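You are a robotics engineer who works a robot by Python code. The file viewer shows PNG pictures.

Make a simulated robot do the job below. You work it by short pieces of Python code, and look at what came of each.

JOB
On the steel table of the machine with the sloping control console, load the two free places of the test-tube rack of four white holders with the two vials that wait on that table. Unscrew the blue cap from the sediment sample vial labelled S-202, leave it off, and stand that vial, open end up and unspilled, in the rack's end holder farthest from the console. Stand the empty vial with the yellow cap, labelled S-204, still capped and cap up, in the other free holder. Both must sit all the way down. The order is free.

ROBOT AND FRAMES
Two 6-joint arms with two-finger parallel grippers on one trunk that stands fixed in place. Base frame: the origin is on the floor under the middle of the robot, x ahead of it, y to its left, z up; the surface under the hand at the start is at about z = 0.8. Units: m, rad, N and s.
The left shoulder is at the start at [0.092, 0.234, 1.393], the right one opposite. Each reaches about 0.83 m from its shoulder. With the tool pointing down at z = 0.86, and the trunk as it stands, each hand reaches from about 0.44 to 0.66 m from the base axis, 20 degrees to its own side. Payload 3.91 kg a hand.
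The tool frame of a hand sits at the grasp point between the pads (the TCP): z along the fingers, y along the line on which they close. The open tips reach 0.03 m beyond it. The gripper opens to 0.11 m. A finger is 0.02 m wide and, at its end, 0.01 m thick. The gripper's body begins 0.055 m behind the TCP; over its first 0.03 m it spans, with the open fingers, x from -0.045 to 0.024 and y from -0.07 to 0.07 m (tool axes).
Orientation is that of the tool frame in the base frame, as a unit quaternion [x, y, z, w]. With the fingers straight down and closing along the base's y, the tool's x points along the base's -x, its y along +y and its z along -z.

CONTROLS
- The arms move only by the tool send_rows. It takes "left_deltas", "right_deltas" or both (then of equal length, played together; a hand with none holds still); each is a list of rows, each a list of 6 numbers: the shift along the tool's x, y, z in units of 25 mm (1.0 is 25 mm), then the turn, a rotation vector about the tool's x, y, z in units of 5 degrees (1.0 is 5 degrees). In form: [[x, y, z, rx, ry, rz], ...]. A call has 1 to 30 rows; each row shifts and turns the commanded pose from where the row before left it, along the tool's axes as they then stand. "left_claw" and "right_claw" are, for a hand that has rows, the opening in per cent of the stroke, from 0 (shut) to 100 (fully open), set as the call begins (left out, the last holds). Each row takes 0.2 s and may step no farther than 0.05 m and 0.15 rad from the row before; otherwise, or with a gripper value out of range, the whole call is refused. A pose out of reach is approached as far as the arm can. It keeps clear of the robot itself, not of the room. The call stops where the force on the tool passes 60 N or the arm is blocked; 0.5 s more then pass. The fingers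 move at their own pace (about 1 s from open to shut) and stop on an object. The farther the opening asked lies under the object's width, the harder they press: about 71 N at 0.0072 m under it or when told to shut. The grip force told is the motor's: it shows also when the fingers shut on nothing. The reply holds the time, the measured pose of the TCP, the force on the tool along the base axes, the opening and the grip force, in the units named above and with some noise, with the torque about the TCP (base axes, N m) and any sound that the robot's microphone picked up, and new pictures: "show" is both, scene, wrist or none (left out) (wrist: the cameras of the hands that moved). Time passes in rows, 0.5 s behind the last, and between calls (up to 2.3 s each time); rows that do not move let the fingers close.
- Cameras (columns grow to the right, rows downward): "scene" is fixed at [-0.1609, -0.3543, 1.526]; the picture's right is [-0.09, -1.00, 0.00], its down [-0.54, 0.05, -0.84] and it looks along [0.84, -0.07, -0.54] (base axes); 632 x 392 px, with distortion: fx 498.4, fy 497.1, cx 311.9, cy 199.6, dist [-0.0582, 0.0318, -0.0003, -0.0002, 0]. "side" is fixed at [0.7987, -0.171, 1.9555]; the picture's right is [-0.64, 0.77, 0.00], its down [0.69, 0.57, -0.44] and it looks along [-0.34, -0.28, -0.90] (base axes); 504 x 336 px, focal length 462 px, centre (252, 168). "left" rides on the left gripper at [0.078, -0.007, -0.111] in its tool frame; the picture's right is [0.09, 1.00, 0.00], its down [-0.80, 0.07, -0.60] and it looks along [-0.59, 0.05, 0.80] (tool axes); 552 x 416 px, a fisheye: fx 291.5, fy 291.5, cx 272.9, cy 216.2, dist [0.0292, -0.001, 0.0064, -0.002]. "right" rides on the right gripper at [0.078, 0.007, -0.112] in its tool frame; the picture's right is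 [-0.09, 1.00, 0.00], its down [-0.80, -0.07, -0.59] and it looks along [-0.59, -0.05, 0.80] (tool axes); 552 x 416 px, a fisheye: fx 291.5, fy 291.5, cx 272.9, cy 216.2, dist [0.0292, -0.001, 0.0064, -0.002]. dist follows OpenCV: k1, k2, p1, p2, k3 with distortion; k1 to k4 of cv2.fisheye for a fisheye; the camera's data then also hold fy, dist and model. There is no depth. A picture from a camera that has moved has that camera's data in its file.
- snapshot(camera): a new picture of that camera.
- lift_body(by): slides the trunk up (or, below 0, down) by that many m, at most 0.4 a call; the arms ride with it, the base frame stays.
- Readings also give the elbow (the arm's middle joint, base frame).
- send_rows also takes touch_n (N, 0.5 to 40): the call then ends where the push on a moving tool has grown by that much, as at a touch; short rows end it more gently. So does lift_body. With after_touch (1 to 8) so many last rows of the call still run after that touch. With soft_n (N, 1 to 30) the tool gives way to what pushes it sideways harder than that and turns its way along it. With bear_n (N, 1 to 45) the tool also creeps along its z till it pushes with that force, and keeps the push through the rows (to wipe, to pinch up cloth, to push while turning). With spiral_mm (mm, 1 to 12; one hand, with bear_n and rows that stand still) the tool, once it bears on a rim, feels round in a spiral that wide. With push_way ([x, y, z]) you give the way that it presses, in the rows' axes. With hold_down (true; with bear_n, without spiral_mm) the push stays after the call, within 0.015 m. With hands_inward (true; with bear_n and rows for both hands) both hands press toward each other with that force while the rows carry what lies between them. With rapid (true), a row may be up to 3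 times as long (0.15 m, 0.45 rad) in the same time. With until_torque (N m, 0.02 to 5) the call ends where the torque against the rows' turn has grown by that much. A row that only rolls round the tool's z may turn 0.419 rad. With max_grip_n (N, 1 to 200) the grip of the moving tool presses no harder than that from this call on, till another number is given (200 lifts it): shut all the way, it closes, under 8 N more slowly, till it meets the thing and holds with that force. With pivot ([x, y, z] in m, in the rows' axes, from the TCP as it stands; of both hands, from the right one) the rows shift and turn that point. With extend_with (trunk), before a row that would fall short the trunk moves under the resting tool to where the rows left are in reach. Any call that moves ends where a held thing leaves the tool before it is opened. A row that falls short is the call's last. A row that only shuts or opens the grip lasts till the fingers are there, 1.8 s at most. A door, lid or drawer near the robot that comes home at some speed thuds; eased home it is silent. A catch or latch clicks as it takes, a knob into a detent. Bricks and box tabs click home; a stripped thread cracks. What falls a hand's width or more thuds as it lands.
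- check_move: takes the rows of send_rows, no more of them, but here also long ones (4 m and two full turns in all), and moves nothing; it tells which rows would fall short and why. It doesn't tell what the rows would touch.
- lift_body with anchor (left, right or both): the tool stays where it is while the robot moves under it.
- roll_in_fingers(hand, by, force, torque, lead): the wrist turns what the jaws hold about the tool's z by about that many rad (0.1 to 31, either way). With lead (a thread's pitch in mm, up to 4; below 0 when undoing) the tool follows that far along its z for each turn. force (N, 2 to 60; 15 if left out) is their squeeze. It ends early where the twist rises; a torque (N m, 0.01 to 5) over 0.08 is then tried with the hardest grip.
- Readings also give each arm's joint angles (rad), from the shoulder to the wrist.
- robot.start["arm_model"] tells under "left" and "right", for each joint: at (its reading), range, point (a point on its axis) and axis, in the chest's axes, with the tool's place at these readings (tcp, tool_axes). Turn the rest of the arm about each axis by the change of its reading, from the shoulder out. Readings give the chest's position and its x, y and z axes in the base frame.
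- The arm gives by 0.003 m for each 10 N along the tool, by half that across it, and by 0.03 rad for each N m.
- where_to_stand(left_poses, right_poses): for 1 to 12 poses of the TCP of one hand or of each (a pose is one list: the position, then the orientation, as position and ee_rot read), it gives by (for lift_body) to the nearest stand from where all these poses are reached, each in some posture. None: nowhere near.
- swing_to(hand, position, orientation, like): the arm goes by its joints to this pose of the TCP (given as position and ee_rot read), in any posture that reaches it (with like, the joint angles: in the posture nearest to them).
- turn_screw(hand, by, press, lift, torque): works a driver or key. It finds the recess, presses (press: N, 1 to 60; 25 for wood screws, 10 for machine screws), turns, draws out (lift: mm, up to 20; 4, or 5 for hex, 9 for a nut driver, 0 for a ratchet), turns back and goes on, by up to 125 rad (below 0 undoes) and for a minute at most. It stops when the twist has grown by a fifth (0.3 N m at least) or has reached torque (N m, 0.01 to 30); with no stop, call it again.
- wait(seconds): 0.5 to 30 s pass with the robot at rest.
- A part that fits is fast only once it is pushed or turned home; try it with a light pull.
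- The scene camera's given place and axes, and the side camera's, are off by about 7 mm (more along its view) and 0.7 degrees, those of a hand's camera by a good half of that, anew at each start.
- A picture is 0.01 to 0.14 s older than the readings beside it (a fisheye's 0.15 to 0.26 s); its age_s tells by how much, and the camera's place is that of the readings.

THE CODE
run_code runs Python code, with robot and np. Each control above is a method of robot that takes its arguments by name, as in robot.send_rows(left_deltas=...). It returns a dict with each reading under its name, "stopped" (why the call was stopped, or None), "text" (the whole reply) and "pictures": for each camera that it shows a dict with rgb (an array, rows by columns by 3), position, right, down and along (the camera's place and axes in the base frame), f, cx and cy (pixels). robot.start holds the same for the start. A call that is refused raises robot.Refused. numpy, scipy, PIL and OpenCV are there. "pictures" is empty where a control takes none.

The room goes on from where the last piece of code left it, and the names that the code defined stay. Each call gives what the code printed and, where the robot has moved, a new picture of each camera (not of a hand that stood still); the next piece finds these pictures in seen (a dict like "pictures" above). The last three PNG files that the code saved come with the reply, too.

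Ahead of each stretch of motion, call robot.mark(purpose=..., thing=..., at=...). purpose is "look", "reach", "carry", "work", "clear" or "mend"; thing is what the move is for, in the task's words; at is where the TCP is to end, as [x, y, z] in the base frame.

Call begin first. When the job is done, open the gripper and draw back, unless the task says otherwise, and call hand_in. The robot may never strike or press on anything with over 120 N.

Request:
begin()

```text
The code runs in /workdir/runs/start0.
time: 0.0
left_position: [0.6409, 0.2334, 0.9696]
left_ee_rot: [-0.002, 1.0, 0.0, -0.001]
left_ft_force: [0.4, -0.4, -0.9]
left_torque: [0.0, 0.0, 0.02]
left_width: 0.11
left_grip_force: 0.1
left_joint angles: [0.763, 0.147, 0.0, 0.923, 0.176, -1.665, 0.091]
left_elbow: [0.347, 0.2574, 1.1534]
right_position: [0.3553, -0.4095, 1.1789]
right_ee_rot: [-0.001, 1.0, 0.0, 0.0]
right_ft_force: [-0.1, 0.1, 0.1]
right_torque: [0.03, 0.01, 0.01]
right_width: 0.11
right_grip_force: 0.1
right_joint angles: [-0.604, 2.396, 0.0, 2.203, 1.915, -0.6, 0.56]
right_elbow: [0.1967, -0.4818, 1.6052]
trunk travel left (down, up): [-0.883, 0.057]
chest position: [0.0055, -0.0005, 1.3874]
chest axes: [[1.0, 0.0002, -0.0041], [-0.0002, 1.0, 0.0011], [0.0041, -0.0011, 1.0]]
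at 0 s; pictures: scene, right, left, side
```

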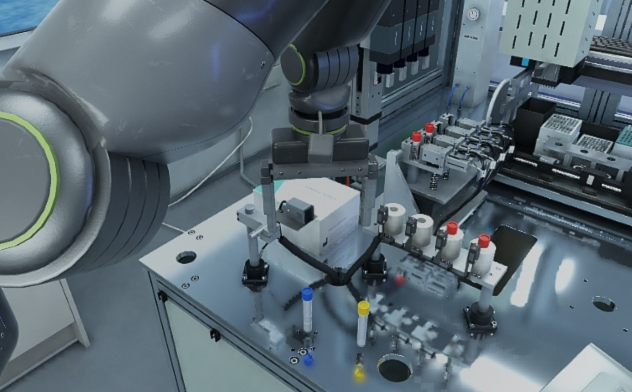

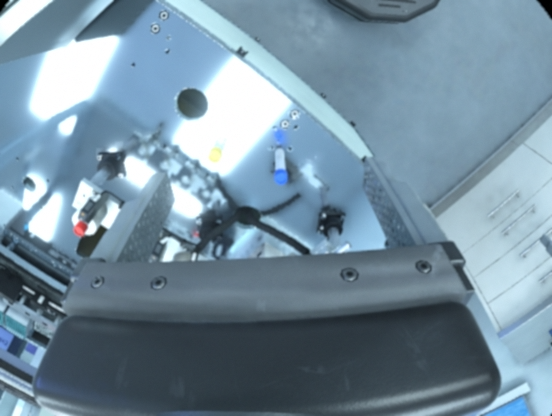

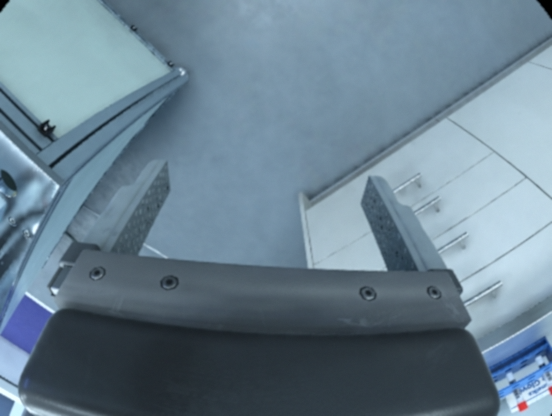

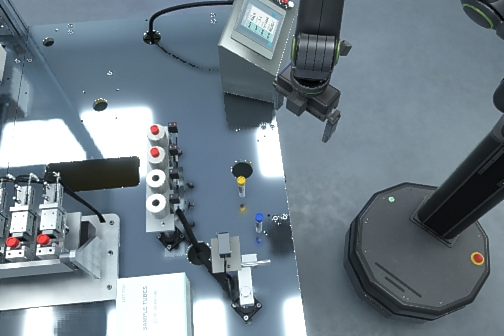

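```python
import cv2, os
from PIL import Image
s=robot.start
print(s.keys())
for k,p in s['pictures'].items():
    print(k,{a:b for a,b in p.items() if a!='rgb'})
print(s['arm_model'])
def save(img,name,crop=None,z=3):
    if crop is not None:
        x0,y0,x1,y1=crop; img=img[y0:y1,x0:x1]
    im=cv2.resize(img,None,fx=z,fy=z,interpolation=cv2.INTER_CUBIC)
    Image.fromarray(im).save(name)
P=s['pictures']
save(P['scene']['rgb'],'a.png',(220,170,540,392),4)
save(P['side']['rgb'],'b.png',(110,100,320,336),5)
save(P['right']['rgb'],'c.png',(50,60,400,290),4)
```

```text
dict_keys(['stopped', 'text', 'time', 'left_position', 'left_ee_rot', 'left_ft_force', 'left_torque', 'left_width', 'left_grip_force', 'left_joint angles', 'left_elbow', 'right_position', 'right_ee_rot', 'right_ft_force', 'right_torque', 'right_width', 'right_grip_force', 'right_joint angles', 'right_elbow', 'trunk travel left (down, up)', 'chest position', 'chest axes', 'pictures', 'arm_model'])
scene {'position': array([-0.1609, -0.3543,  1.526 ]), 'right': array([-0.0885, -0.9961,  0.    ]), 'down': array([-0.5401,  0.048 , -0.8402]), 'along': array([ 0.8369, -0.0743, -0.5423]), 'f': 498.4, 'cx': 311.9, 'cy': 199.6, 'fy': 497.1, 'dist': array([-0.0582,  0.0318, -0.0003, -0.0002,  0.    ]), 'model': 'radial', 'age_s': 0.082}
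right {'position': array([ 0.2763, -0.4027,  1.29  ]), 'right': array([8.590e-02, 9.963e-01, 3.000e-04]), 'down': array([ 0.8021, -0.0693,  0.5932]), 'along': array([ 0.591 , -0.0507, -0.8051]), 'f': 291.5, 'cx': 272.9, 'cy': 216.2, 'fy': 291.5, 'dist': array([ 0.0292, -0.001 ,  0.0064, -0.002 ]), 'model': 'fisheye', 'age_s': 0.196}
left {'position': array([0.5625, 0.228 , 1.0809]), 'right': array([-9.030e-02,  9.959e-01,  1.000e-04]), 'down': array([0.8023, 0.0727, 0.5925]), 'along': array([ 0.5901,  0.0535, -0.8056]), 'f': 291.5, 'cx': 272.9, 'cy': 216.2, 'fy': 291.5, 'dist': array([ 0.0292, -0.001 ,  0.0064, -0.002 ]), 'model': 'fisheye', 'age_s': 0.218}
side {'position': array([ 0.7987, -0.171 ,  1.9555]), 'right': array([-0.6409,  0.7676,  0.    ]), 'down': array([ 0.6886,  0.5749, -0.4419]), 'along': array([-0.3393, -0.2832, -0.897 ]), 'f': 461.6, 'cx': 252.0, 'cy': 168.0, 'age_s': 0.048}
{'left': {'at': [0.76236, 0.14661, 0.0, 0.92258, 0.17575, -1.66487, 0.09058], 'range': [[-1.15192, 2.96706], [-0.40143, 2.56563], [0.0, 0.0], [0.03491, 2.51327], [-2.86234, 2.86234], [-2.00713, 2.00713], [-3.00197, 3.00197]], 'point': [[0.0743, 0.1666, 0.0003], [0.0863, 0.2354, 0.0049], [0.1587, 0.2435, -0.0707], [0.3421, 0.259, -0.2336], [0.4364, 0.2541, -0.2438], [0.6318, 0.2365, -0.2238], [0.6322, 0.2364, -0.2788]], 'axis': [[0.001, -0.9692, -0.2463], [0.7205, -0.1701, 0.6722], [0.0, 0.0, 0.0], [-0.0705, -0.9824, -0.173], [-0.9909, 0.0889, -0.1012], [-0.0895, -0.996, 0.0009], [-0.0072, 0.0016, 1.0]], 'slides': [False, False, False, False, False, False, False], 'tcp': [0.6331, 0.2362, -0.4138], 'tool_axes': [[-1.0, -0.0009, -0.0072], [-0.0009, 1.0, -0.0016], [0.0072, -0.0016, -1.0]]}, 'right': {'at': [-0.60353, 2.39721, 0.0, 2.20278, 1.9141, -0.60109, 0.56095], 'range': [[-1.15192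, 2.96706], [-0.40143, 2.56563], [0.0, 0.0], [0.03491, 2.51327], [-2.86234, 2.86234], [-2.00713, 2.00713], [-3.00197, 3.00197]], 'point': [[0.0743, -0.1634, 0.0007], [0.0645, -0.2327, 0.0037], [0.0967, -0.3062, 0.0713], [0.1884, -0.4807, 0.2182], [0.2481, -0.4658, 0.1459], [0.3437, -0.4067, -0.0161], [0.3441, -0.4067, -0.0711]], 'axis': [[-0.001, -0.9686, 0.2485], [-0.8255, 0.1411, 0.5465], [0.0, 0.0, 0.0], [0.4737, 0.6994, 0.5351], [0.4849, 0.3001, -0.8215], [0.5328, -0.8462, 0.0054], [0.0078, -0.0015, -1.0]], 'slides': [False, False, False, False, False, False, False], 'tcp': [0.3452, -0.4069, -0.2061], 'tool_axes': [[-1.0, -0.0009, -0.0078], [-0.0009, 1.0, -0.0015], [0.0078, -0.0015, -1.0]]}}
at 0 s; pictures: a.png, b.png, c.png
```

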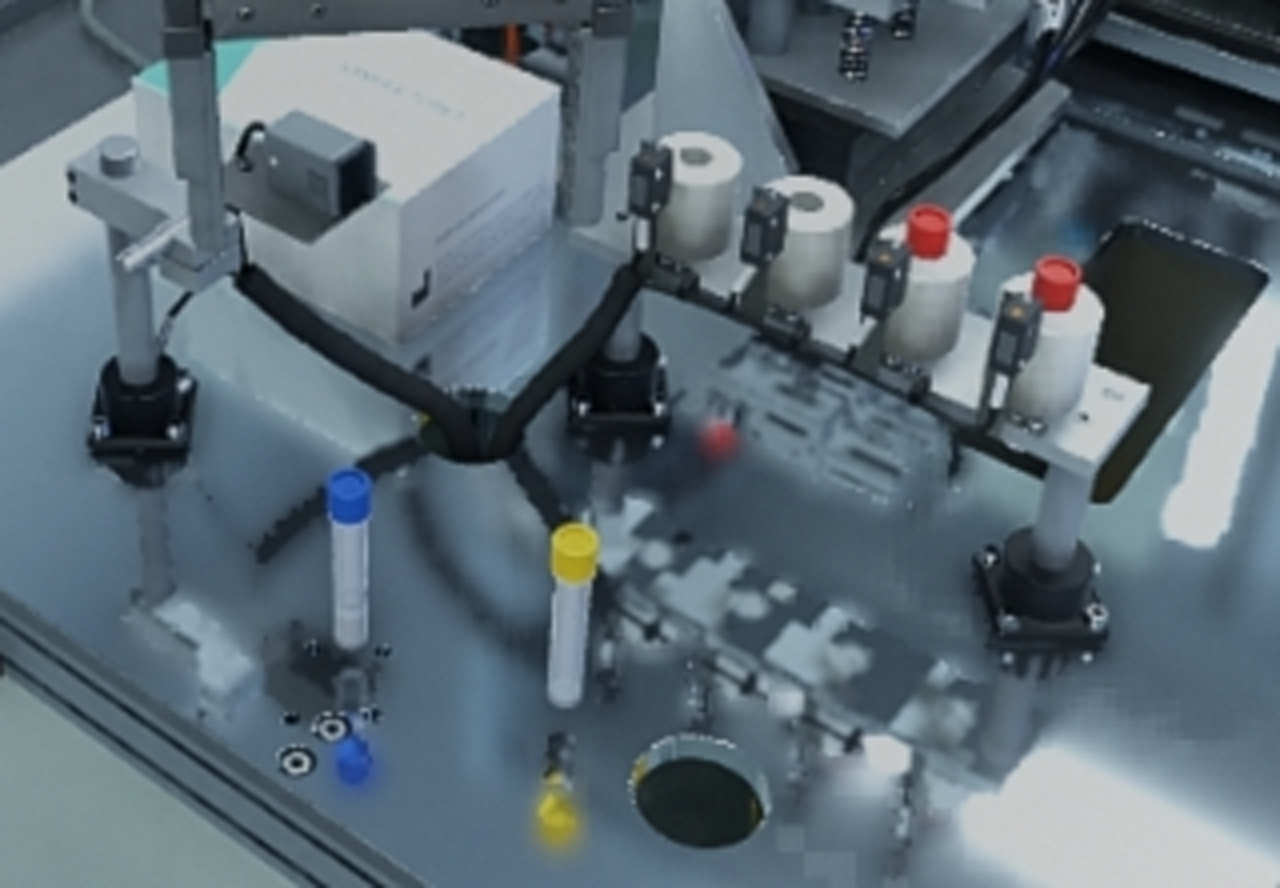

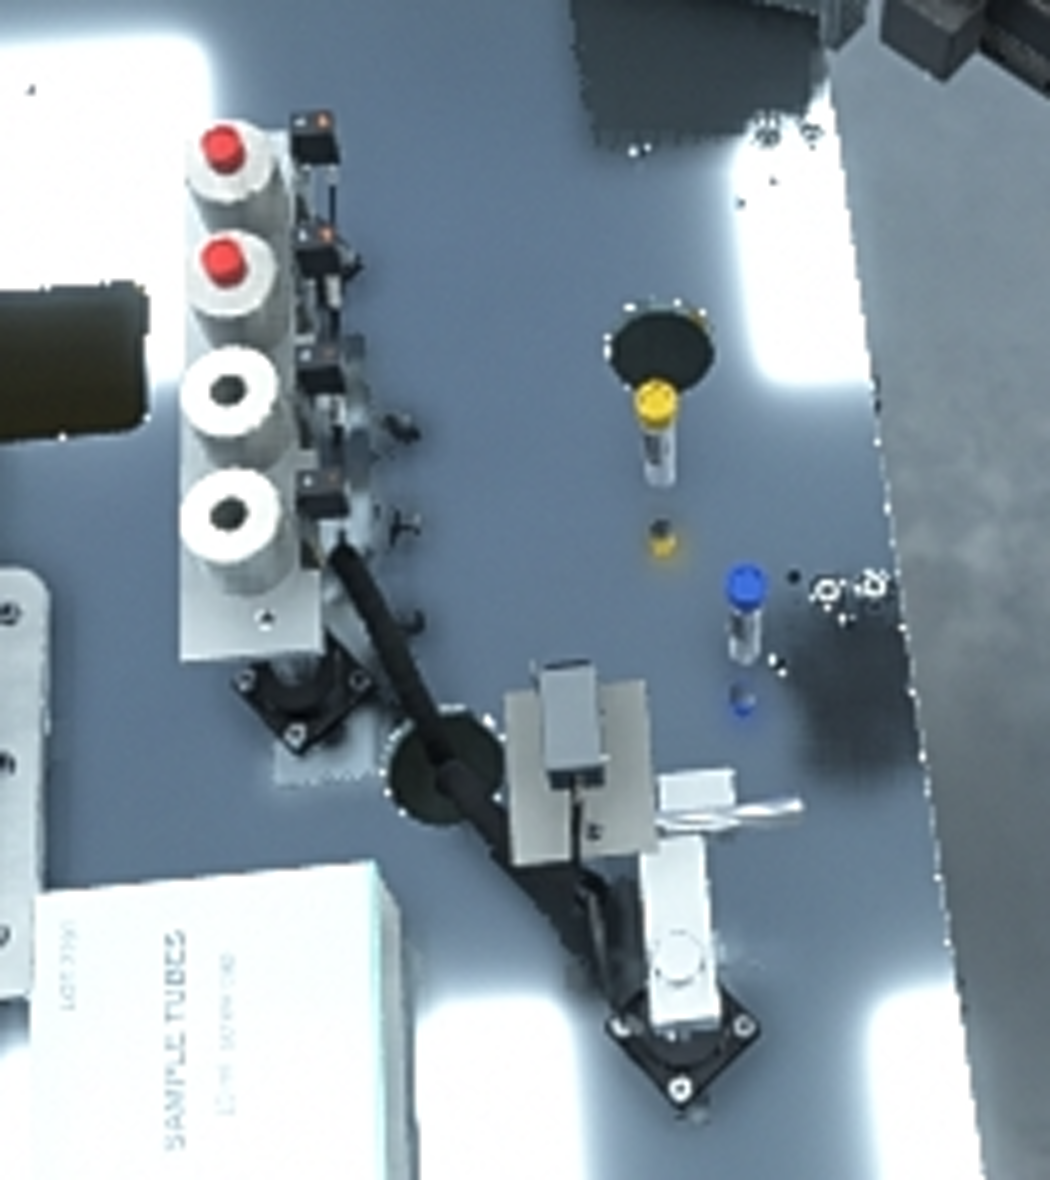

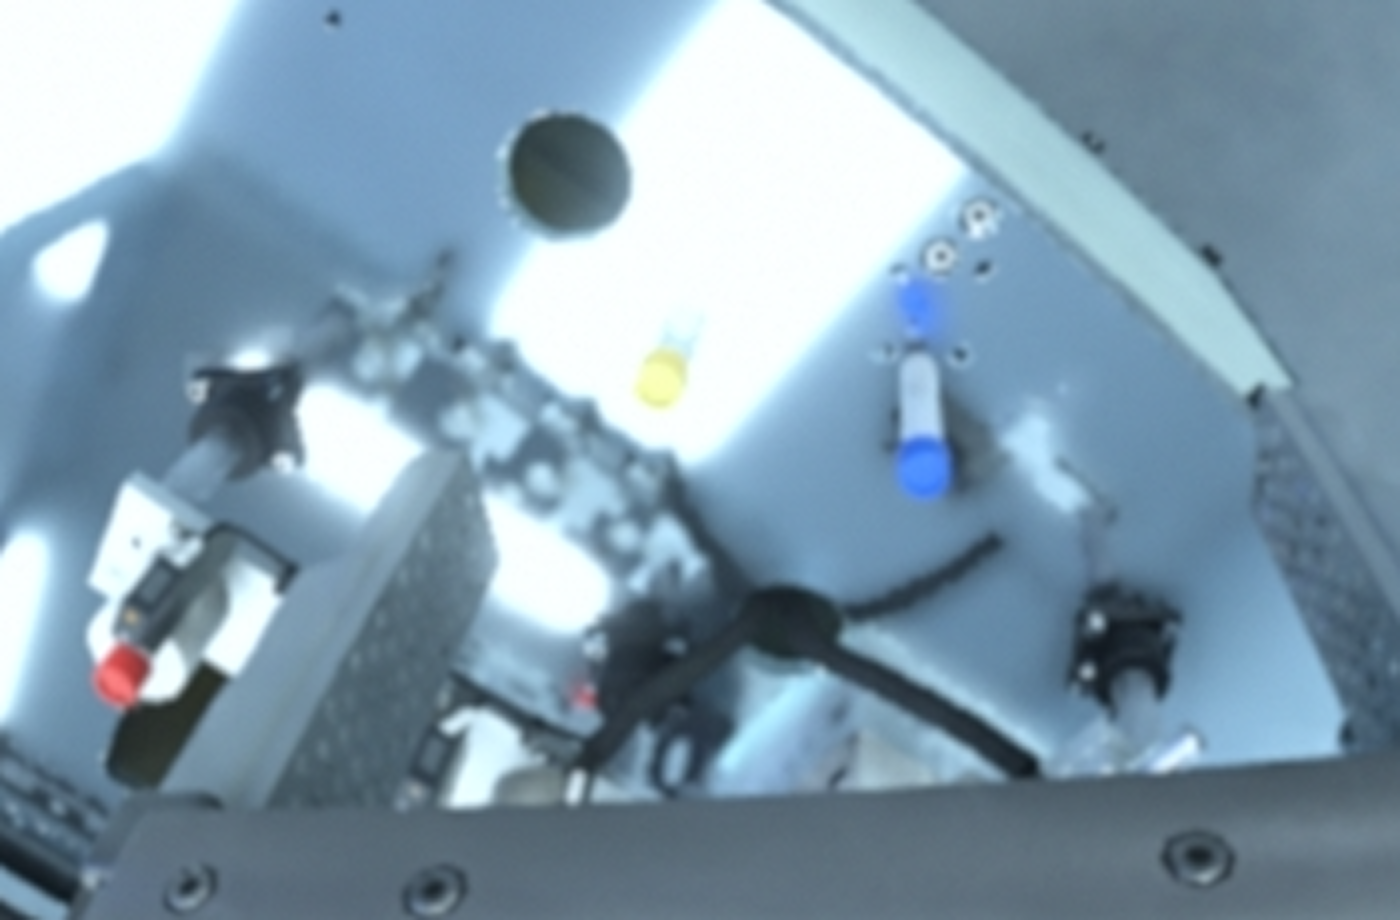

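```python
from scipy.spatial.transform import Rotation as R
np.set_printoptions(precision=4,suppress=True,linewidth=150)
def K(p): return np.array([[p['f'],0,p['cx']],[0,p.get('fy',p['f']),p['cy']],[0,0,1.]])
def axes(p): return np.array([p['right'],p['down'],p['along']],float).T
def ray(p,uv):
    pt=np.array([[uv]],float)
    m=p.get('model')
    if m=='fisheye': n=cv2.fisheye.undistortPoints(pt,K(p),np.array(p['dist'],float))[0,0]
    elif m: n=cv2.undistortPoints(pt,K(p),np.array(p['dist'],float))[0,0]
    else: n=np.array([(uv[0]-p['cx'])/p['f'],(uv[1]-p['cy'])/p['f']])
    d=axes(p)@np.array([n[0],n[1],1]); return np.array(p['position'],float),d/np.linalg.norm(d)
def proj(p,X):
    X=np.atleast_2d(np.array(X,float)); c=(X-p['position'])@axes(p)
    m=p.get('model'); z3=np.zeros(3)
    if m=='fisheye': return cv2.fisheye.projectPoints(c[None],z3,z3,K(p),np.array(p['dist'],float))[0][0]
    return cv2.projectPoints(c,z3,z3,K(p),np.array(p['dist'],float) if m else None)[0][:,0]
def tri(obs):
    A=np.zeros((3,3));b=np.zeros(3);rs=[ray(p,uv) for p,uv in obs]
    for o,d in rs:
        M=np.eye(3)-np.outer(d,d);A+=M;b+=M@o
    X=np.linalg.solve(A,b)
    return X,[round(float(np.linalg.norm(np.cross(X-o,d))),4) for o,d in rs]
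def onz(p,uv,z):
    o,d=ray(p,uv);return o+d*(z-o[2])/d[2]
def un(uv,x0,y0,z): return ((uv[0]+.5)/z-.5+x0,(uv[1]+.5)/z-.5+y0)
A=lambda *uv:(P['scene'],un(uv,220,170,4))
B=lambda *uv:(P['side'],un(uv,110,100,5))
C=lambda *uv:(P['right'],un(uv,50,60,4))
F={'blue top':[A(349,481),B(746,582),C(924,472)],
'blue bot':[A(351,638),B(744,652),C(920,365)],
'yel top':[A(575,538),B(656,396),C(660,384)],
'yel bot':[A(565,697),B(661,476)],
'hole1':[A(696,156),B(227,514)],
'hole2':[A(806,201),B(227,390)],
'red3':[A(929,216),B(222,259)],
'red4':[A(1057,269),B(220,143),C(118,682)],
'table hole':[A(699,791),B(661,347),C(565,175)],
'screw1':[A(331,728),B(826,589),C(938,256)],
'screw2':[A(297,762),B(873,583),C(979,214)],
'post top':[A(118,148),B(680,957)],
'rod end':[A(124,263),B(800,806)],
'reader top front':[A(333,164),B(594,665)],
'box corner':[A(400,208),B(374,864)],
'sensor1':[A(651,152),B(321,478)],
'sensor2':[A(765,198),B(320,355)],
}
for k,v in F.items(): print(k,*tri(v), tri(v[:2])[0])
save(P['side']['rgb'],'a.png',None,2.5)
save(P['scene']['rgb'],'b.png',None,2.2)
```

```text
blue top [ 0.4901 -0.4063  0.9097] [0.0043, 0.0012, 0.0049] [ 0.4921 -0.4044  0.9125]
blue bot [ 0.4907 -0.4059  0.8085] [0.0037, 0.0014, 0.0047] [ 0.4926 -0.4042  0.8109]
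yel top [ 0.4436 -0.4997  0.9132] [0.004, 0.0031, 0.0042] [ 0.446 -0.499  0.915]
yel bot [ 0.4459 -0.4994  0.8139] [0.0016, 0.0016] [ 0.4459 -0.4994  0.8139]
hole1 [ 0.6379 -0.5898  0.9789] [0.0027, 0.0027] [ 0.6379 -0.5898  0.9789]
hole2 [ 0.5941 -0.6335  0.9798] [0.0029, 0.0029] [ 0.5941 -0.6335  0.9798]
red3 [ 0.5513 -0.676   0.9983] [0.0019, 0.0019] [ 0.5513 -0.676   0.9983]
red4 [ 0.5039 -0.7225  0.9937] [0.0063, 0.0043, 0.0074] [ 0.5073 -0.7208  0.9984]
table hole [ 0.3851 -0.549   0.8141] [0.0032, 0.0029, 0.0042] [ 0.3877 -0.5487  0.8149]
screw1 [ 0.4375 -0.3938  0.8109] [0.0038, 0.0008, 0.0041] [ 0.4388 -0.3919  0.8125]
screw2 [ 0.4195 -0.3765  0.8119] [0.0029, 0.0008, 0.003] [ 0.4206 -0.3752  0.8131]
post top [ 0.6582 -0.3045  0.986 ] [0.0009, 0.0009] [ 0.6582 -0.3045  0.986 ]
rod end [ 0.5751 -0.3077  0.9776] [0.0005, 0.0005] [ 0.5751 -0.3077  0.9776]
reader top front [ 0.5925 -0.4064  1.0152] [0.0019, 0.0019] [ 0.5925 -0.4064  1.0152]
box corner [ 0.7044 -0.4488  0.9084] [0.0011, 0.0011] [ 0.7044 -0.4488  0.9084]
sensor1 [ 0.6033 -0.558   1.0063] [0.0029, 0.0029] [ 0.6033 -0.558   1.0063]
sensor2 [ 0.5601 -0.601   1.0071] [0.0024, 0.0024] [ 0.5601 -0.601   1.0071]
at 0 s; pictures: a.png, b.png
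```

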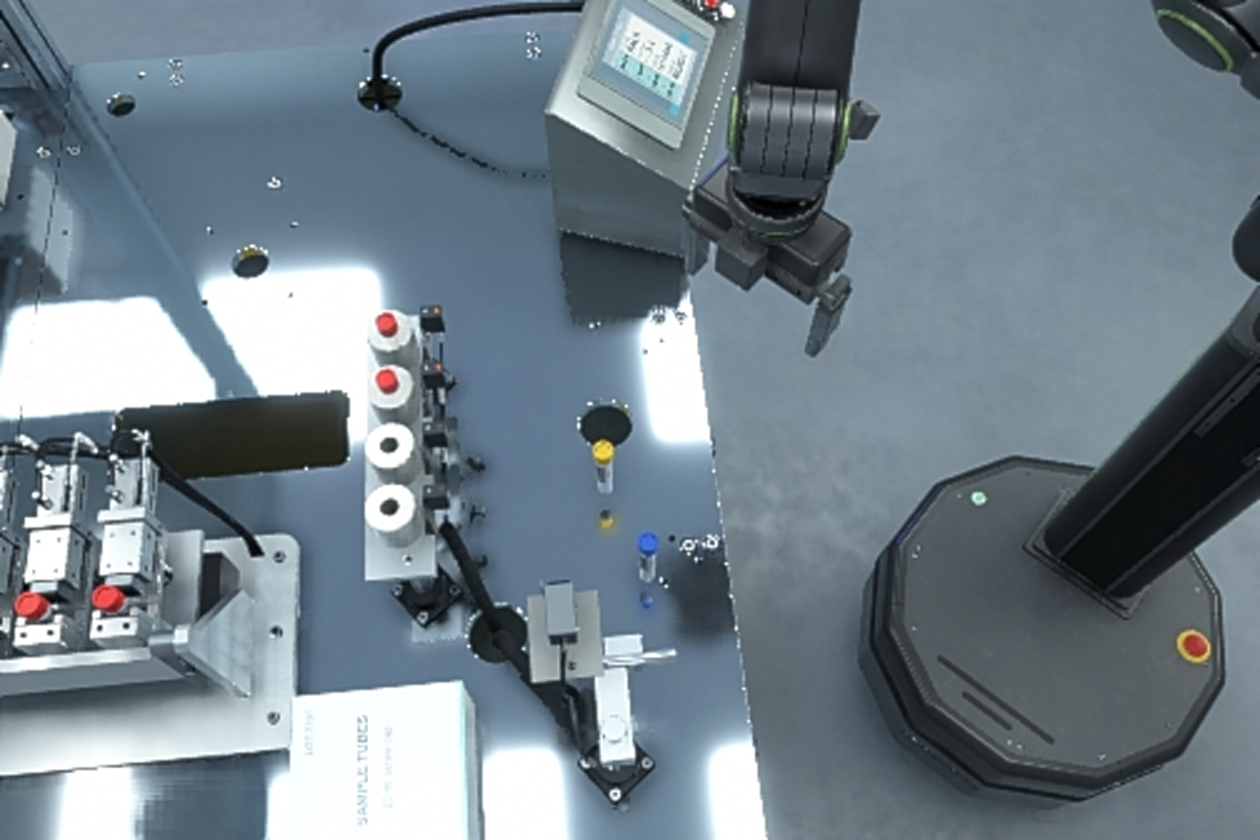

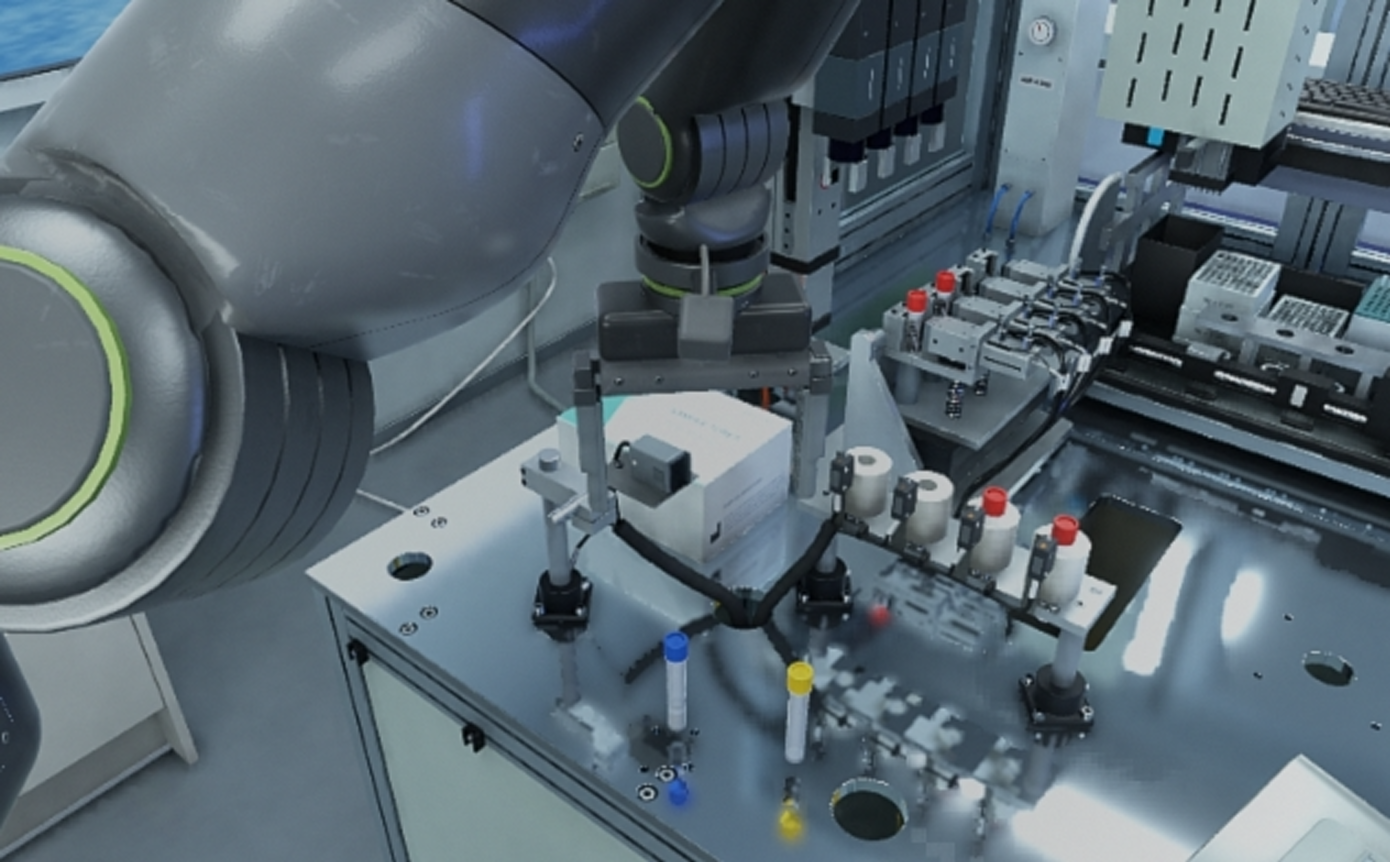

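```python
from scipy.optimize import least_squares
AM=s['arm_model']
chest=np.array(s['chest position']); chA=np.array(s['chest axes']).T
def fk(h,q,dz=0,full=False):
    m=AM[h];Rm=np.eye(3);t=np.zeros(3);pts=[]
    for i in range(7):
        p=np.array(m['point'][i]);pts.append(Rm@p+t)
        if i==2: continue
        a=np.array(m['axis'][i]);a/=np.linalg.norm(a)
        Ri=R.from_rotvec(a*(q[i]-m['at'][i])).as_matrix()
        t=t+Rm@(p-Ri@p);Rm=Rm@Ri
    c=chest+[0,0,dz]
    pos=c+chA@(Rm@np.array(m['tcp'])+t);Rt=chA@Rm@np.array(m['tool_axes']).T
    if full: return pos,Rt,[c+chA@p for p in pts]
    return pos,Rt
idx=[0,1,3,4,5,6]
def ik(h,pos,Rt,q0,dz=0):
    rg=np.array(AM[h]['range'])[idx]
    def f(x):
        q=np.zeros(7);q[idx]=x;p,r=fk(h,q,dz)
        return np.r_[p-pos,0.3*R.from_matrix(r@Rt.T).as_rotvec()]
    x0=np.clip(np.array(q0)[idx],rg[:,0]+1e-3,rg[:,1]-1e-3)
    r=least_squares(f,x0,bounds=(rg[:,0],rg[:,1]),max_nfev=60)
    q=np.zeros(7);q[idx]=r.x;return q,np.linalg.norm(r.fun)
R0=np.diag([-1.,1,-1])
def ori(yaw,tilt,roll=0):
    # fingers down, then tilted so that they point forward along heading yaw
    return R.from_euler('z',yaw,degrees=True).as_matrix()@R.from_euler('y',-tilt,degrees=True).as_matrix()@R0@R.from_euler('z',roll,degrees=True).as_matrix()
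qR=np.array(s['right_joint angles']);qL=np.array(s['left_joint angles'])
print(fk('right',qR)[0],fk('left',qL)[0])
print('table corner',onz(P['scene'],(140,260),.812),onz(P['scene'],(326,391),.812),onz(P['scene'],(250,195),.812))
print('console',onz(P['side'],(560/2.5,230/2.5),.812),onz(P['side'],(684/2.5,256/2.5),.812),tri([(P['side'],(545/2.5,110/2.5)),(P['scene'],(1300/2.2,757/2.2))]))
H1=np.array([.636,-.591,.977]);H2=np.array([.592,-.635,.977])
for tilt in (0,15,25,35,45,60,75):
  for nm,H in (('h1',H1),('h2',H2)):
    for z in (0.03,0.11):
        q,e=ik('right',H+[0,0,z],ori(-40,tilt),qR);print(tilt,nm,z,q,round(e,4))
for tilt in (0,15,25,35,45,60,75):
  for nm,H in (('blue',[.49,-.406,.89]),('yel',[.444,-.5,.89])):
        q,e=ik('right',np.array(H),ori(-40,tilt),qR);print(tilt,nm,q,round(e,4))
```

```text
[ 0.3498 -0.4069  1.1792] [0.6372 0.2364 0.9718]
table corner [ 0.7261 -0.0471  0.812 ] [ 0.3526 -0.4234  0.812 ] [ 0.9784 -0.2888  0.812 ]
console [ 0.2246 -0.7598  0.812 ] [ 0.1583 -0.622   0.812 ] (array([ 0.2332, -0.7537,  1.0299]), [0.0042, 0.0042])
0 h1 0.03 [-1.1519  2.5656  0.      1.4505  2.8623 -0.3644  0.1903] 0.2119
0 h1 0.11 [-1.0856  2.5656  0.      1.3744  2.8623 -0.5094  0.1903] 0.1729
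0 h2 0.03 [-1.1519  2.5656  0.      1.4159  2.8623 -0.4296  0.185 ] 0.1859
0 h2 0.11 [-1.1519  2.5656  0.      1.2966  2.8623 -0.5617  0.1661] 0.1404
15 h1 0.03 [-1.1519  2.5656  0.      1.4623  0.1301  0.2172  2.9354] 0.1874
15 h1 0.11 [-1.1042  2.5656  0.      1.4203  2.8623 -0.2701  0.1882] 0.147
15 h2 0.03 [-1.1519  2.5656  0.      1.4626  2.8623 -0.2196  0.189 ] 0.1648
15 h2 0.11 [-1.1519  2.5656  0.      1.3554  2.8623 -0.3219  0.1795] 0.1116
25 h1 0.03 [-1.1519  2.5656  0.      1.5098  0.6146  0.0629  2.4342] 0.1805
25 h1 0.11 [-1.1519  2.5656  0.      1.3979  0.3219  0.1656  2.7302] 0.1319
25 h2 0.03 [-1.1519  2.5656  0.      1.5048  2.544  -0.0688  0.5012] 0.1575
25 h2 0.11 [-1.1519  2.5656  0.      1.3978  2.8623 -0.1577  0.1798] 0.099
35 h1 0.03 [-1.1519  2.5656  0.      1.5589  2.7578  0.1238  0.2742] 0.1783
35 h1 0.11 [-1.1519  2.5656  0.      1.4625  2.1427  0.0748  0.8905] 0.127
35 h2 0.03 [-1.1519  2.5656  0.      1.5558  0.2476 -0.1168  2.7893] 0.1557
35 h2 0.11 [-1.1519  2.5656  0.      1.4561  0.4804 -0.039   2.5541] 0.0936
45 h1 0.03 [-1.1519  2.5656  0.      1.5983  2.8623  0.2733  0.1502] 0.1812
45 h1 0.11 [-1.1519  2.5656  0.      1.5267  2.8316  0.2488  0.1823] 0.1269
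45 h2 0.03 [-1.1519  2.5656  0.      1.6057  0.0619 -0.282   2.9663] 0.1594
45 h2 0.11 [-1.1519  2.5656  0.      1.5235  0.0241 -0.2374  3.0008] 0.0948
60 h1 0.03 [ 0.3813  0.6001  0.      1.0814 -0.1698 -0.6918  0.8938] 0.0
60 h1 0.11 [-1.1446  2.5656  0.      1.6287 -0.0579 -0.5348  3.002 ] 0.1396
60 h2 0.03 [ 0.2671  0.7066  0.      1.1419 -0.0521 -0.6467  0.8906] 0.0
60 h2 0.11 [ 0.2585  0.8271  0.      1.3564  0.0961 -0.8541  0.8473] 0.0
75 h1 0.03 [ 0.3461  0.5421  0.      1.0161 -0.7589 -0.5053  1.391 ] 0.0
75 h1 0.11 [-1.1519  2.5656  0.      1.6975 -0.1048 -0.7971  3.002 ] 0.1583
75 h2 0.03 [ 0.235   0.641   0.      1.0789 -0.683  -0.4625  1.4229] 0.0
75 h2 0.11 [ 0.202   0.7574  0.      1.3375 -0.3466 -0.649   1.1634] 0.0
0 blue [-1.1519  2.5656  0.      1.9027  0.5242  0.0897  2.5717] 0.2194
0 yel [-1.1519  2.5656  0.      1.8429  2.6052 -0.1414  0.4796] 0.1909
15 blue [-1.1519  2.5656  0.      1.9683  2.8086  0.1645  0.2545] 0.217
15 yel [-1.1519  2.5656  0.      1.91    0.5039 -0.131   2.5676] 0.1869
25 blue [-1.1519  2.5656  0.      2.0013  2.8623  0.302   0.1751] 0.2211
25 yel [-1.1519  2.5656  0.      1.9543  0.2028 -0.277   2.8596] 0.1907
35 blue [-1.1519  2.5656  0.      2.0313  2.8623  0.4368  0.1432] 0.2298
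35 yel [-1.1519  2.5656  0.      1.9964  0.1104 -0.4272  2.9425] 0.1994
45 blue [-1.1519  2.5656  0.      2.0617  2.8623  0.573   0.1059] 0.2426
45 yel [-1.1519  2.3662  0.      2.0018  2.8623  0.5228 -0.0823] 0.2195
60 blue [-0.0571  0.1593  0.      1.4973 -0.7606 -0.744   1.1485] 0.0
60 yel [-0.1647  0.3937  0.      1.506  -0.5875 -0.6584  1.228 ] 0.0
75 blue [-0.063   0.1145  0.      1.3465 -1.3934 -0.6313  1.6959] 0.0
75 yel [-0.1623  0.3256  0.      1.3612 -1.293  -0.5652  1.8229] 0.0
at 0 s; pictures: none, as the robot has not moved
```

```python
rng=np.random.default_rng(0)
def ikall(h,pos,Rt,dz=0,n=14):
    rg=np.array(AM[h]['range']);out=[]
    for i in range(n):
        q,e=ik(h,np.array(pos,float),Rt,rg[:,0]+rng.random(7)*(rg[:,1]-rg[:,0]),dz)
        if e<1e-4 and not any(np.abs(q-o).max()<.02 for o in out): out.append(q)
    return out
qn=np.array([.2,.6,0,1.3,0,-1.2,.5])
for tilt in (0,10,20,30,45):
  for nm,H in (('h1',H1),('h2',H2)):
    for z in (0.03,0.11):
        q,e=ik('right',H+[0,0,z],ori(-40,tilt),qn);print(tilt,nm,z,q,round(e,4))
for tilt in (0,10,20,30,45):
  for nm,H in (('blue',[.49,-.406,.89]),('yel',[.444,-.5,.89])):
        q,e=ik('right',np.array(H),ori(-40,tilt),qn);print(tilt,nm,q,round(e,4),fk('right',q,0,True)[2][3])
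print('start pose sols');
for q in ikall('right',s['right_position'],R0,n=30): print(q,fk('right',q,0,True)[2][3])
print('left at blue')
for dz in (0,-.15,-.3):
  for yaw in (-90,-60,-30):
    print(dz,yaw,ikall('left',[.49,-.406,.86],ori(yaw,80),dz,n=6))
```

```text
0 h1 0.03 [ 1.0243  0.7042  0.      0.1233  0.4722 -1.2733  0.145 ] 0.0327
0 h1 0.11 [ 1.1417  0.7541  0.      0.1232  0.4266 -1.4189  0.1394] 0.0161
0 h2 0.03 [ 0.9723  0.7837  0.      0.1231  0.5288 -1.2826  0.0536] 0.025
0 h2 0.11 [ 1.093   0.8391  0.      0.1231  0.4741 -1.4303  0.0473] 0.0083
10 h1 0.03 [ 1.0122  0.6922  0.      0.1233  0.4471 -1.1302  0.1607] 0.0067
10 h1 0.11 [ 0.9338  0.7578  0.      0.5192  0.475  -1.4559  0.2632] 0.0
10 h2 0.03 [ 0.8905  0.7781  0.      0.2553  0.5421 -1.1972  0.1027] 0.0
10 h2 0.11 [ 0.8041  0.8598  0.      0.6448  0.5916 -1.4932  0.2302] 0.0
20 h1 0.03 [ 0.752   0.6912  0.      0.6145  0.4404 -1.1849  0.3394] 0.0
20 h1 0.11 [ 0.7521  0.7668  0.      0.8454  0.4767 -1.417   0.3929] 0.0
20 h2 0.03 [ 0.6287  0.7888  0.      0.7202  0.561  -1.2016  0.2995] 0.0
20 h2 0.11 [ 0.6343  0.8786  0.      0.9235  0.6082 -1.4099  0.3633] 0.0
30 h1 0.03 [ 0.6097  0.6827  0.      0.849   0.3662 -1.1028  0.4634] 0.0
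30 h1 0.11 [ 0.6278  0.7658  0.      1.0429  0.4181 -1.318   0.4944] 0.0
30 h2 0.03 [ 0.4932  0.7863  0.      0.926   0.4971 -1.0887  0.4274] 0.0
30 h2 0.11 [ 0.5077  0.8867  0.      1.107   0.5601 -1.2855  0.4766] 0.0
45 h1 0.03 [ 0.4688  0.6506  0.      1.03    0.1632 -0.9124  0.6419] 0.0
45 h1 0.11 [ 0.4858  0.7434  0.      1.2254  0.246  -1.1279  0.6387] 0.0
45 h2 0.03 [ 0.353   0.7589  0.      1.094   0.2962 -0.8751  0.6199] 0.0
45 h2 0.11 [ 0.361   0.8733  0.      1.2812  0.387  -1.0732  0.645 ] 0.0
0 blue [ 0.2855  0.4524  0.      1.2853  0.4438 -1.5902  0.6446] 0.0 [ 0.2005 -0.3819  1.0925]
0 yel [ 0.1829  0.6551  0.      1.2476  0.6496 -1.4907  0.5474] 0.0 [ 0.1612 -0.4449  1.1192]
10 blue [ 0.2078  0.4176  0.      1.4115  0.3041 -1.4912  0.6863] 0.0 [ 0.1742 -0.3729  1.0793]
10 yel [ 0.0952  0.6386  0.      1.384   0.536  -1.3704  0.6236] 0.0 [ 0.1323 -0.4417  1.11  ]
20 blue [ 0.137   0.3716  0.      1.5012  0.1428 -1.3737  0.7217] 0.0 [ 0.1495 -0.3595  1.0675]
20 yel [ 0.0186  0.6075  0.      1.4827  0.3874 -1.2425  0.695 ] 0.0 [ 0.1063 -0.4336  1.1007]
30 blue [ 0.0728  0.3172  0.      1.5549 -0.0356 -1.2343  0.7621] 0.0 [ 0.1265 -0.3425  1.0575]
30 yel [-0.0472  0.5629  0.      1.5445  0.2079 -1.1051  0.7691] 0.0 [ 0.0834 -0.4208  1.0911]
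45 blue [-0.0071  0.2315  0.      1.5671 -0.3421 -0.9882  0.8747] 0.0 [ 0.0973 -0.3143  1.0469]
45 yel [-0.123   0.479   0.      1.5674 -0.1223 -0.8789  0.9213] 0.0 [ 0.0558 -0.3952  1.0773]
start pose sols
[ 0.1249  1.2981  0.      2.2184 -1.7152  1.83   -2.4652] [ 0.1237 -0.57    1.2973]
[-0.6231  2.4234  0.      2.178  -1.1772  0.5823 -2.6244] [ 0.2019 -0.4755  1.6068]
[ 0.1247  1.2989  0.      2.2183  1.427  -1.8296  0.6762] [ 0.1237 -0.57    1.2975]
[-0.623   2.4235  0.      2.1777  1.9651 -0.5827  0.5165] [ 0.2019 -0.4755  1.6069]
left at blue
0 -90 []
0 -60 []
0 -30 []
-0.15 -90 []
-0.15 -60 []
-0.15 -30 []
-0.3 -90 []
-0.3 -60 []
-0.3 -30 []
at 0 s; pictures: none, as the robot has not moved
```

```python
def snap(cam,n=4):
    ims=[];ps=[]
    for i in range(n):
        r=robot.snapshot(camera=cam);p=r['pictures'][cam];ims.append(p['rgb'].astype(float));ps.append(p)
    p=dict(p);p['rgb']=np.mean(ims,0).round().astype(np.uint8)
    for k in ('position','right','down','along'): p[k]=np.mean([x[k] for x in ps],0)
    return p
S0={c:snap(c,6) for c in ('scene','side','right')}
r=robot.snapshot(camera='left');print(r['text'])
save(S0['scene']['rgb'],'a.png',(365,192,515,300),9)
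save(S0['side']['rgb'],'b.png',(135,115,205,245),9)
save(S0['scene']['rgb'],'c.png',(285,278,385,358),12)
```

```text
taken
at 0 s; pictures: a.png, b.png, c.png
```

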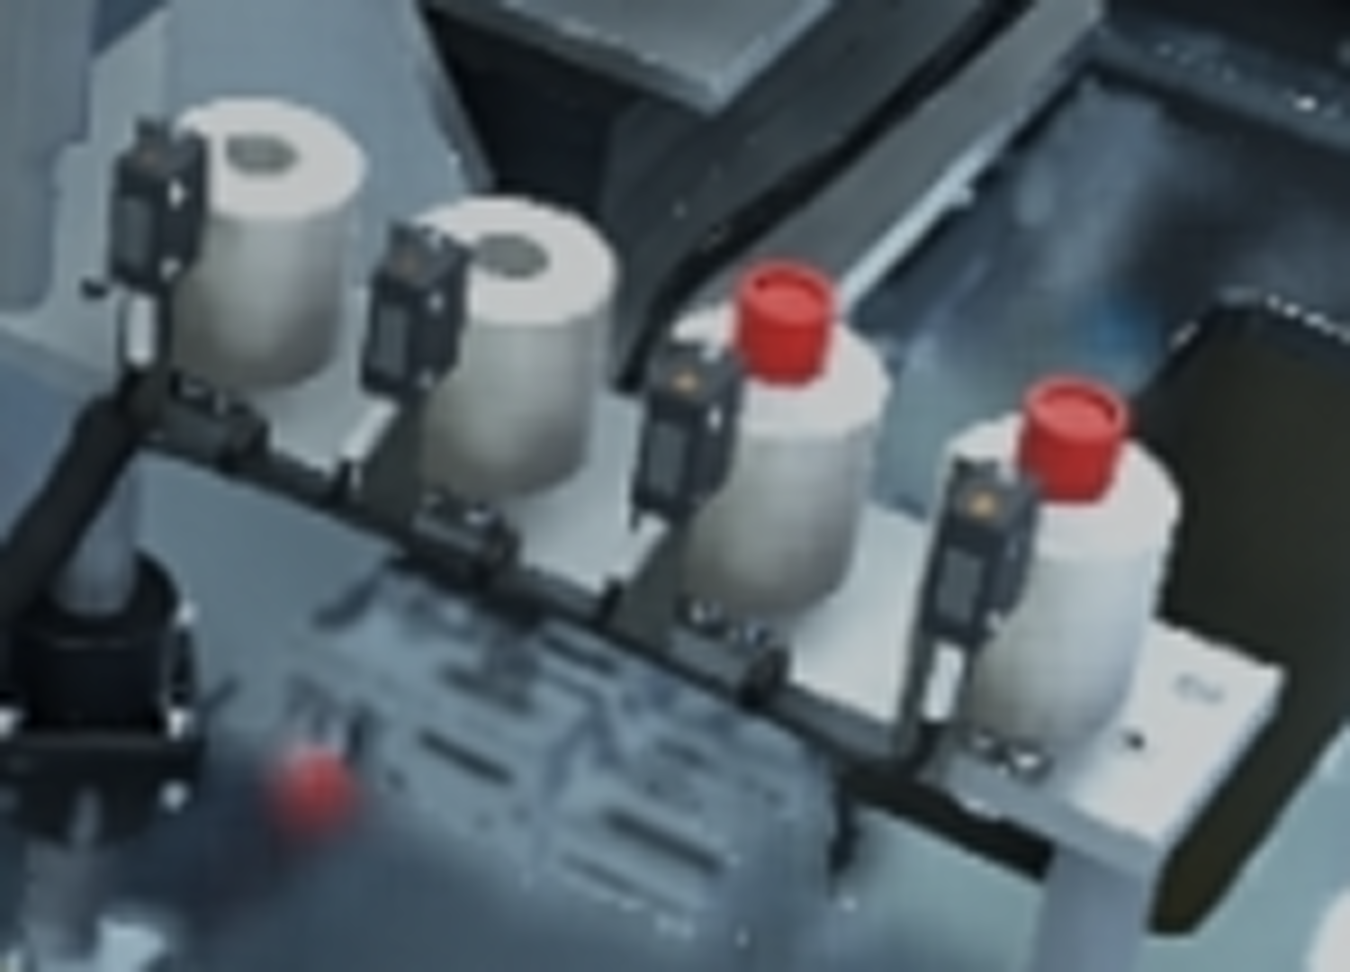

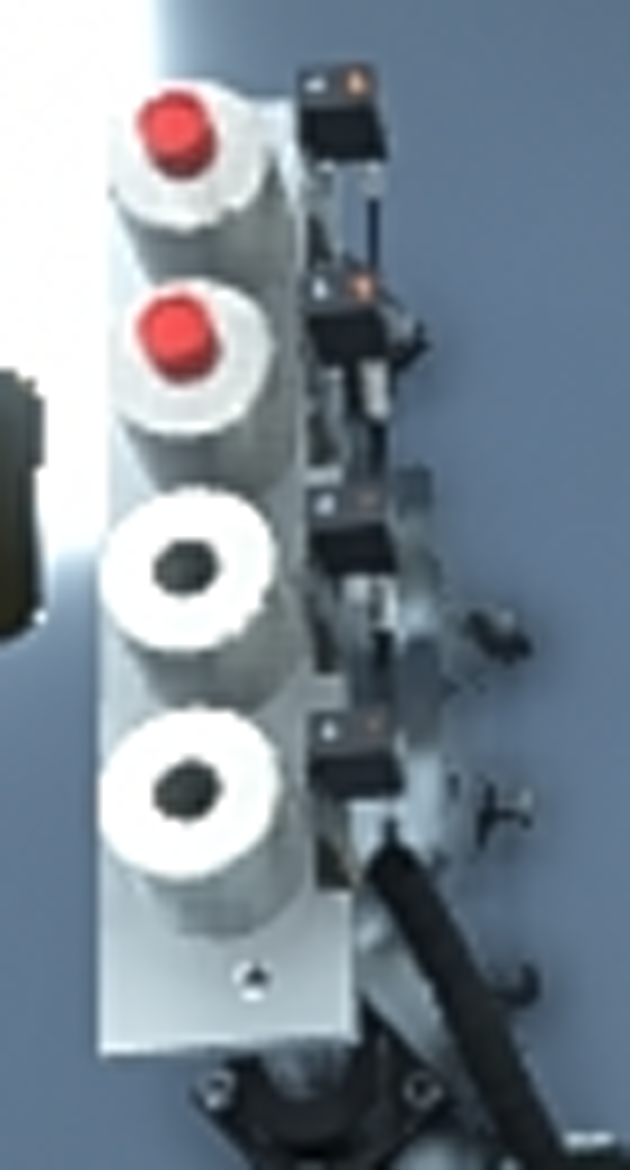

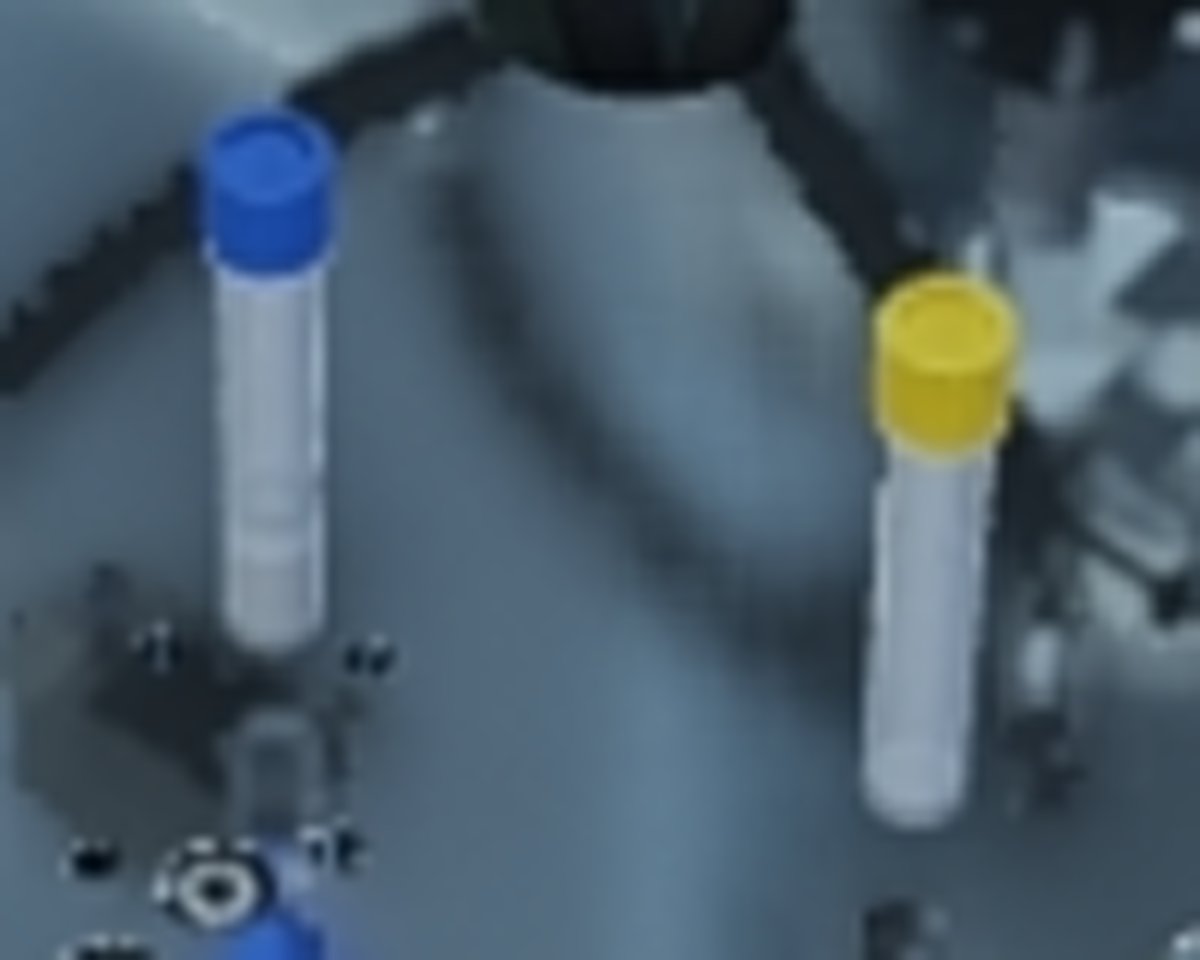

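```python
YEL=np.array([.4436,-.4997,.912]);BLU=np.array([.490,-.406,.911])
Rt=ori(-45,30)
pre=YEL+[0,0,-.008]-Rt[:,2]*0.125
qp,e=ik('right',pre,Rt,qn);print(pre,qp,e)
for t in np.linspace(0,1,11):
    p,r,pts=fk('right',qR+(qp-qR)*t,0,True);print(round(t,1),p,r[:,2],'elbow',pts[3],'wrist',pts[5])
print('meeting')
qln=np.array([.3,-.1,0,1.3,1.3,-1,-1.3])
for M in ([.45,-.1,1.0],[.45,-.2,1.0],[.42,-.2,1.05],[.45,-.15,1.08],[.40,-.25,1.0]):
    M=np.array(M)
    print(M,'right',ik('right',M+[0,0,.07],ori(-45,0),qn),ik('right',M+[0,0,.06],ori(0,30),qn))
    for yaw in (-90,-70,-50):
        print('   ',yaw,ikall('left',M,ori(yaw,90),n=6))
```

```text
[ 0.3994 -0.4555  1.0123] [-0.1319  0.6899  0.      2.0696  0.2581 -1.5596  1.0165] 1.4948126247173025e-09
0.0 [ 0.3498 -0.4069  1.1792] [ 0.0039  0.0017 -1.    ] elbow [ 0.1948 -0.4817  1.604 ] wrist [ 0.349  -0.4073  1.3692]
0.1 [ 0.3501 -0.4284  1.1724] [ 0.0563 -0.0009 -0.9985] elbow [ 0.1606 -0.5187  1.5728] wrist [ 0.3394 -0.4283  1.3621]
0.2 [ 0.3519 -0.4484  1.1614] [ 0.1159 -0.0149 -0.9932] elbow [ 0.1286 -0.5481  1.5331] wrist [ 0.3298 -0.4456  1.3501]
0.3 [ 0.3553 -0.4659  1.1469] [ 0.1792 -0.0392 -0.9831] elbow [ 0.1001 -0.5692  1.4864] wrist [ 0.3213 -0.4586  1.3337]
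0.4 [ 0.3603 -0.4801  1.1296] [ 0.2414 -0.0728 -0.9677] elbow [ 0.0762 -0.5812  1.4341] wrist [ 0.3145 -0.4664  1.3135]
0.5 [ 0.3666 -0.4903  1.1104] [ 0.2975 -0.1143 -0.9479] elbow [ 0.0579 -0.5837  1.3783] wrist [ 0.31   -0.4686  1.2906]
0.6 [ 0.3735 -0.4956  1.0901] [ 0.3429 -0.1619 -0.9254] elbow [ 0.0457 -0.5765  1.3209] wrist [ 0.3084 -0.4649  1.266 ]
0.7 [ 0.3808 -0.4954  1.0694] [ 0.3733 -0.2132 -0.9029] elbow [ 0.0397 -0.5597  1.2641] wrist [ 0.3099 -0.4549  1.241 ]
0.8 [ 0.3878 -0.489   1.049 ] [ 0.386  -0.2648 -0.8837] elbow [ 0.0398 -0.5336  1.21  ] wrist [ 0.3145 -0.4387  1.2169]
0.9 [ 0.3942 -0.4759  1.0296] [ 0.3794 -0.313  -0.8707] elbow [ 0.0454 -0.499   1.1607] wrist [ 0.322  -0.4165  1.1951]
1.0 [ 0.3994 -0.4555  1.0123] [ 0.3536 -0.3536 -0.8661] elbow [ 0.0558 -0.4566  1.118 ] wrist [ 0.3322 -0.3884  1.1768]
meeting
[ 0.45 -0.1   1.  ] right (array([ 0.2949, -0.4014,  0.    ,  1.8612, -0.4467, -2.0071,  0.7304]), np.float64(0.05360639528498245)) (array([ 0.1235, -0.4014,  0.    ,  2.1286, -0.3258, -1.7243, -0.1764]), np.float64(0.040366470246167185))
    -90 [array([ 0.2233, -0.2726,  0.    ,  1.1923, -1.8106,  1.4181,  1.4195]), array([ 0.2233, -0.2727,  0.    ,  1.1917,  1.3308, -1.4179, -1.7226])]
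    -70 [array([ 0.0089, -0.3827,  0.    ,  1.3952, -1.8901,  1.1589,  1.4023]), array([ 0.009 , -0.3828,  0.    ,  1.3946,  1.2515, -1.1588, -1.7398])]
    -50 []
[ 0.45 -0.2   1.  ] right (array([ 0.2358, -0.1173,  0.    ,  1.9521, -0.1617, -2.0071,  0.7795]), np.float64(0.0766254247938321)) (array([ 0.0821, -0.1533,  0.    ,  2.2367, -0.1512, -1.785 , -0.0809]), np.float64(8.634302946284104e-10))
    -90 []
    -70 []
    -50 []
[ 0.42 -0.2   1.05] right (array([ 0.1938,  0.4605,  0.    ,  2.1885,  0.7902, -2.0071,  1.2773]), np.float64(0.11919475112747985)) (array([ 0.1325, -0.181 ,  0.    ,  2.4174, -0.2005, -2.0071, -0.127 ]), np.float64(0.00022366878682745134))
    -90 []
    -70 []
    -50 []
[ 0.45 -0.15  1.08] right (array([ 0.289 , -0.4014,  0.    ,  2.0434, -0.555 , -2.0071,  0.6001]), np.float64(0.11287523324142724)) (array([ 0.2738, -0.4014,  0.    ,  2.3273, -0.4557, -2.0046, -0.2491]), np.float64(0.0014734481046155424))
    -90 []
    -70 []
    -50 []
[ 0.4  -0.25  1.  ] right (array([ 0.097 ,  0.415 ,  0.    ,  2.1501,  0.6086, -2.0071,  1.1308]), np.float64(0.07609003771019424)) (array([-0.0491,  0.0871,  0.    ,  2.3854,  0.0819, -1.8114,  0.0563]), np.float64(2.1696287003543875e-12))
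    -90 []
    -70 []
    -50 []
at 0 s; pictures: none, as the robot has not moved
```

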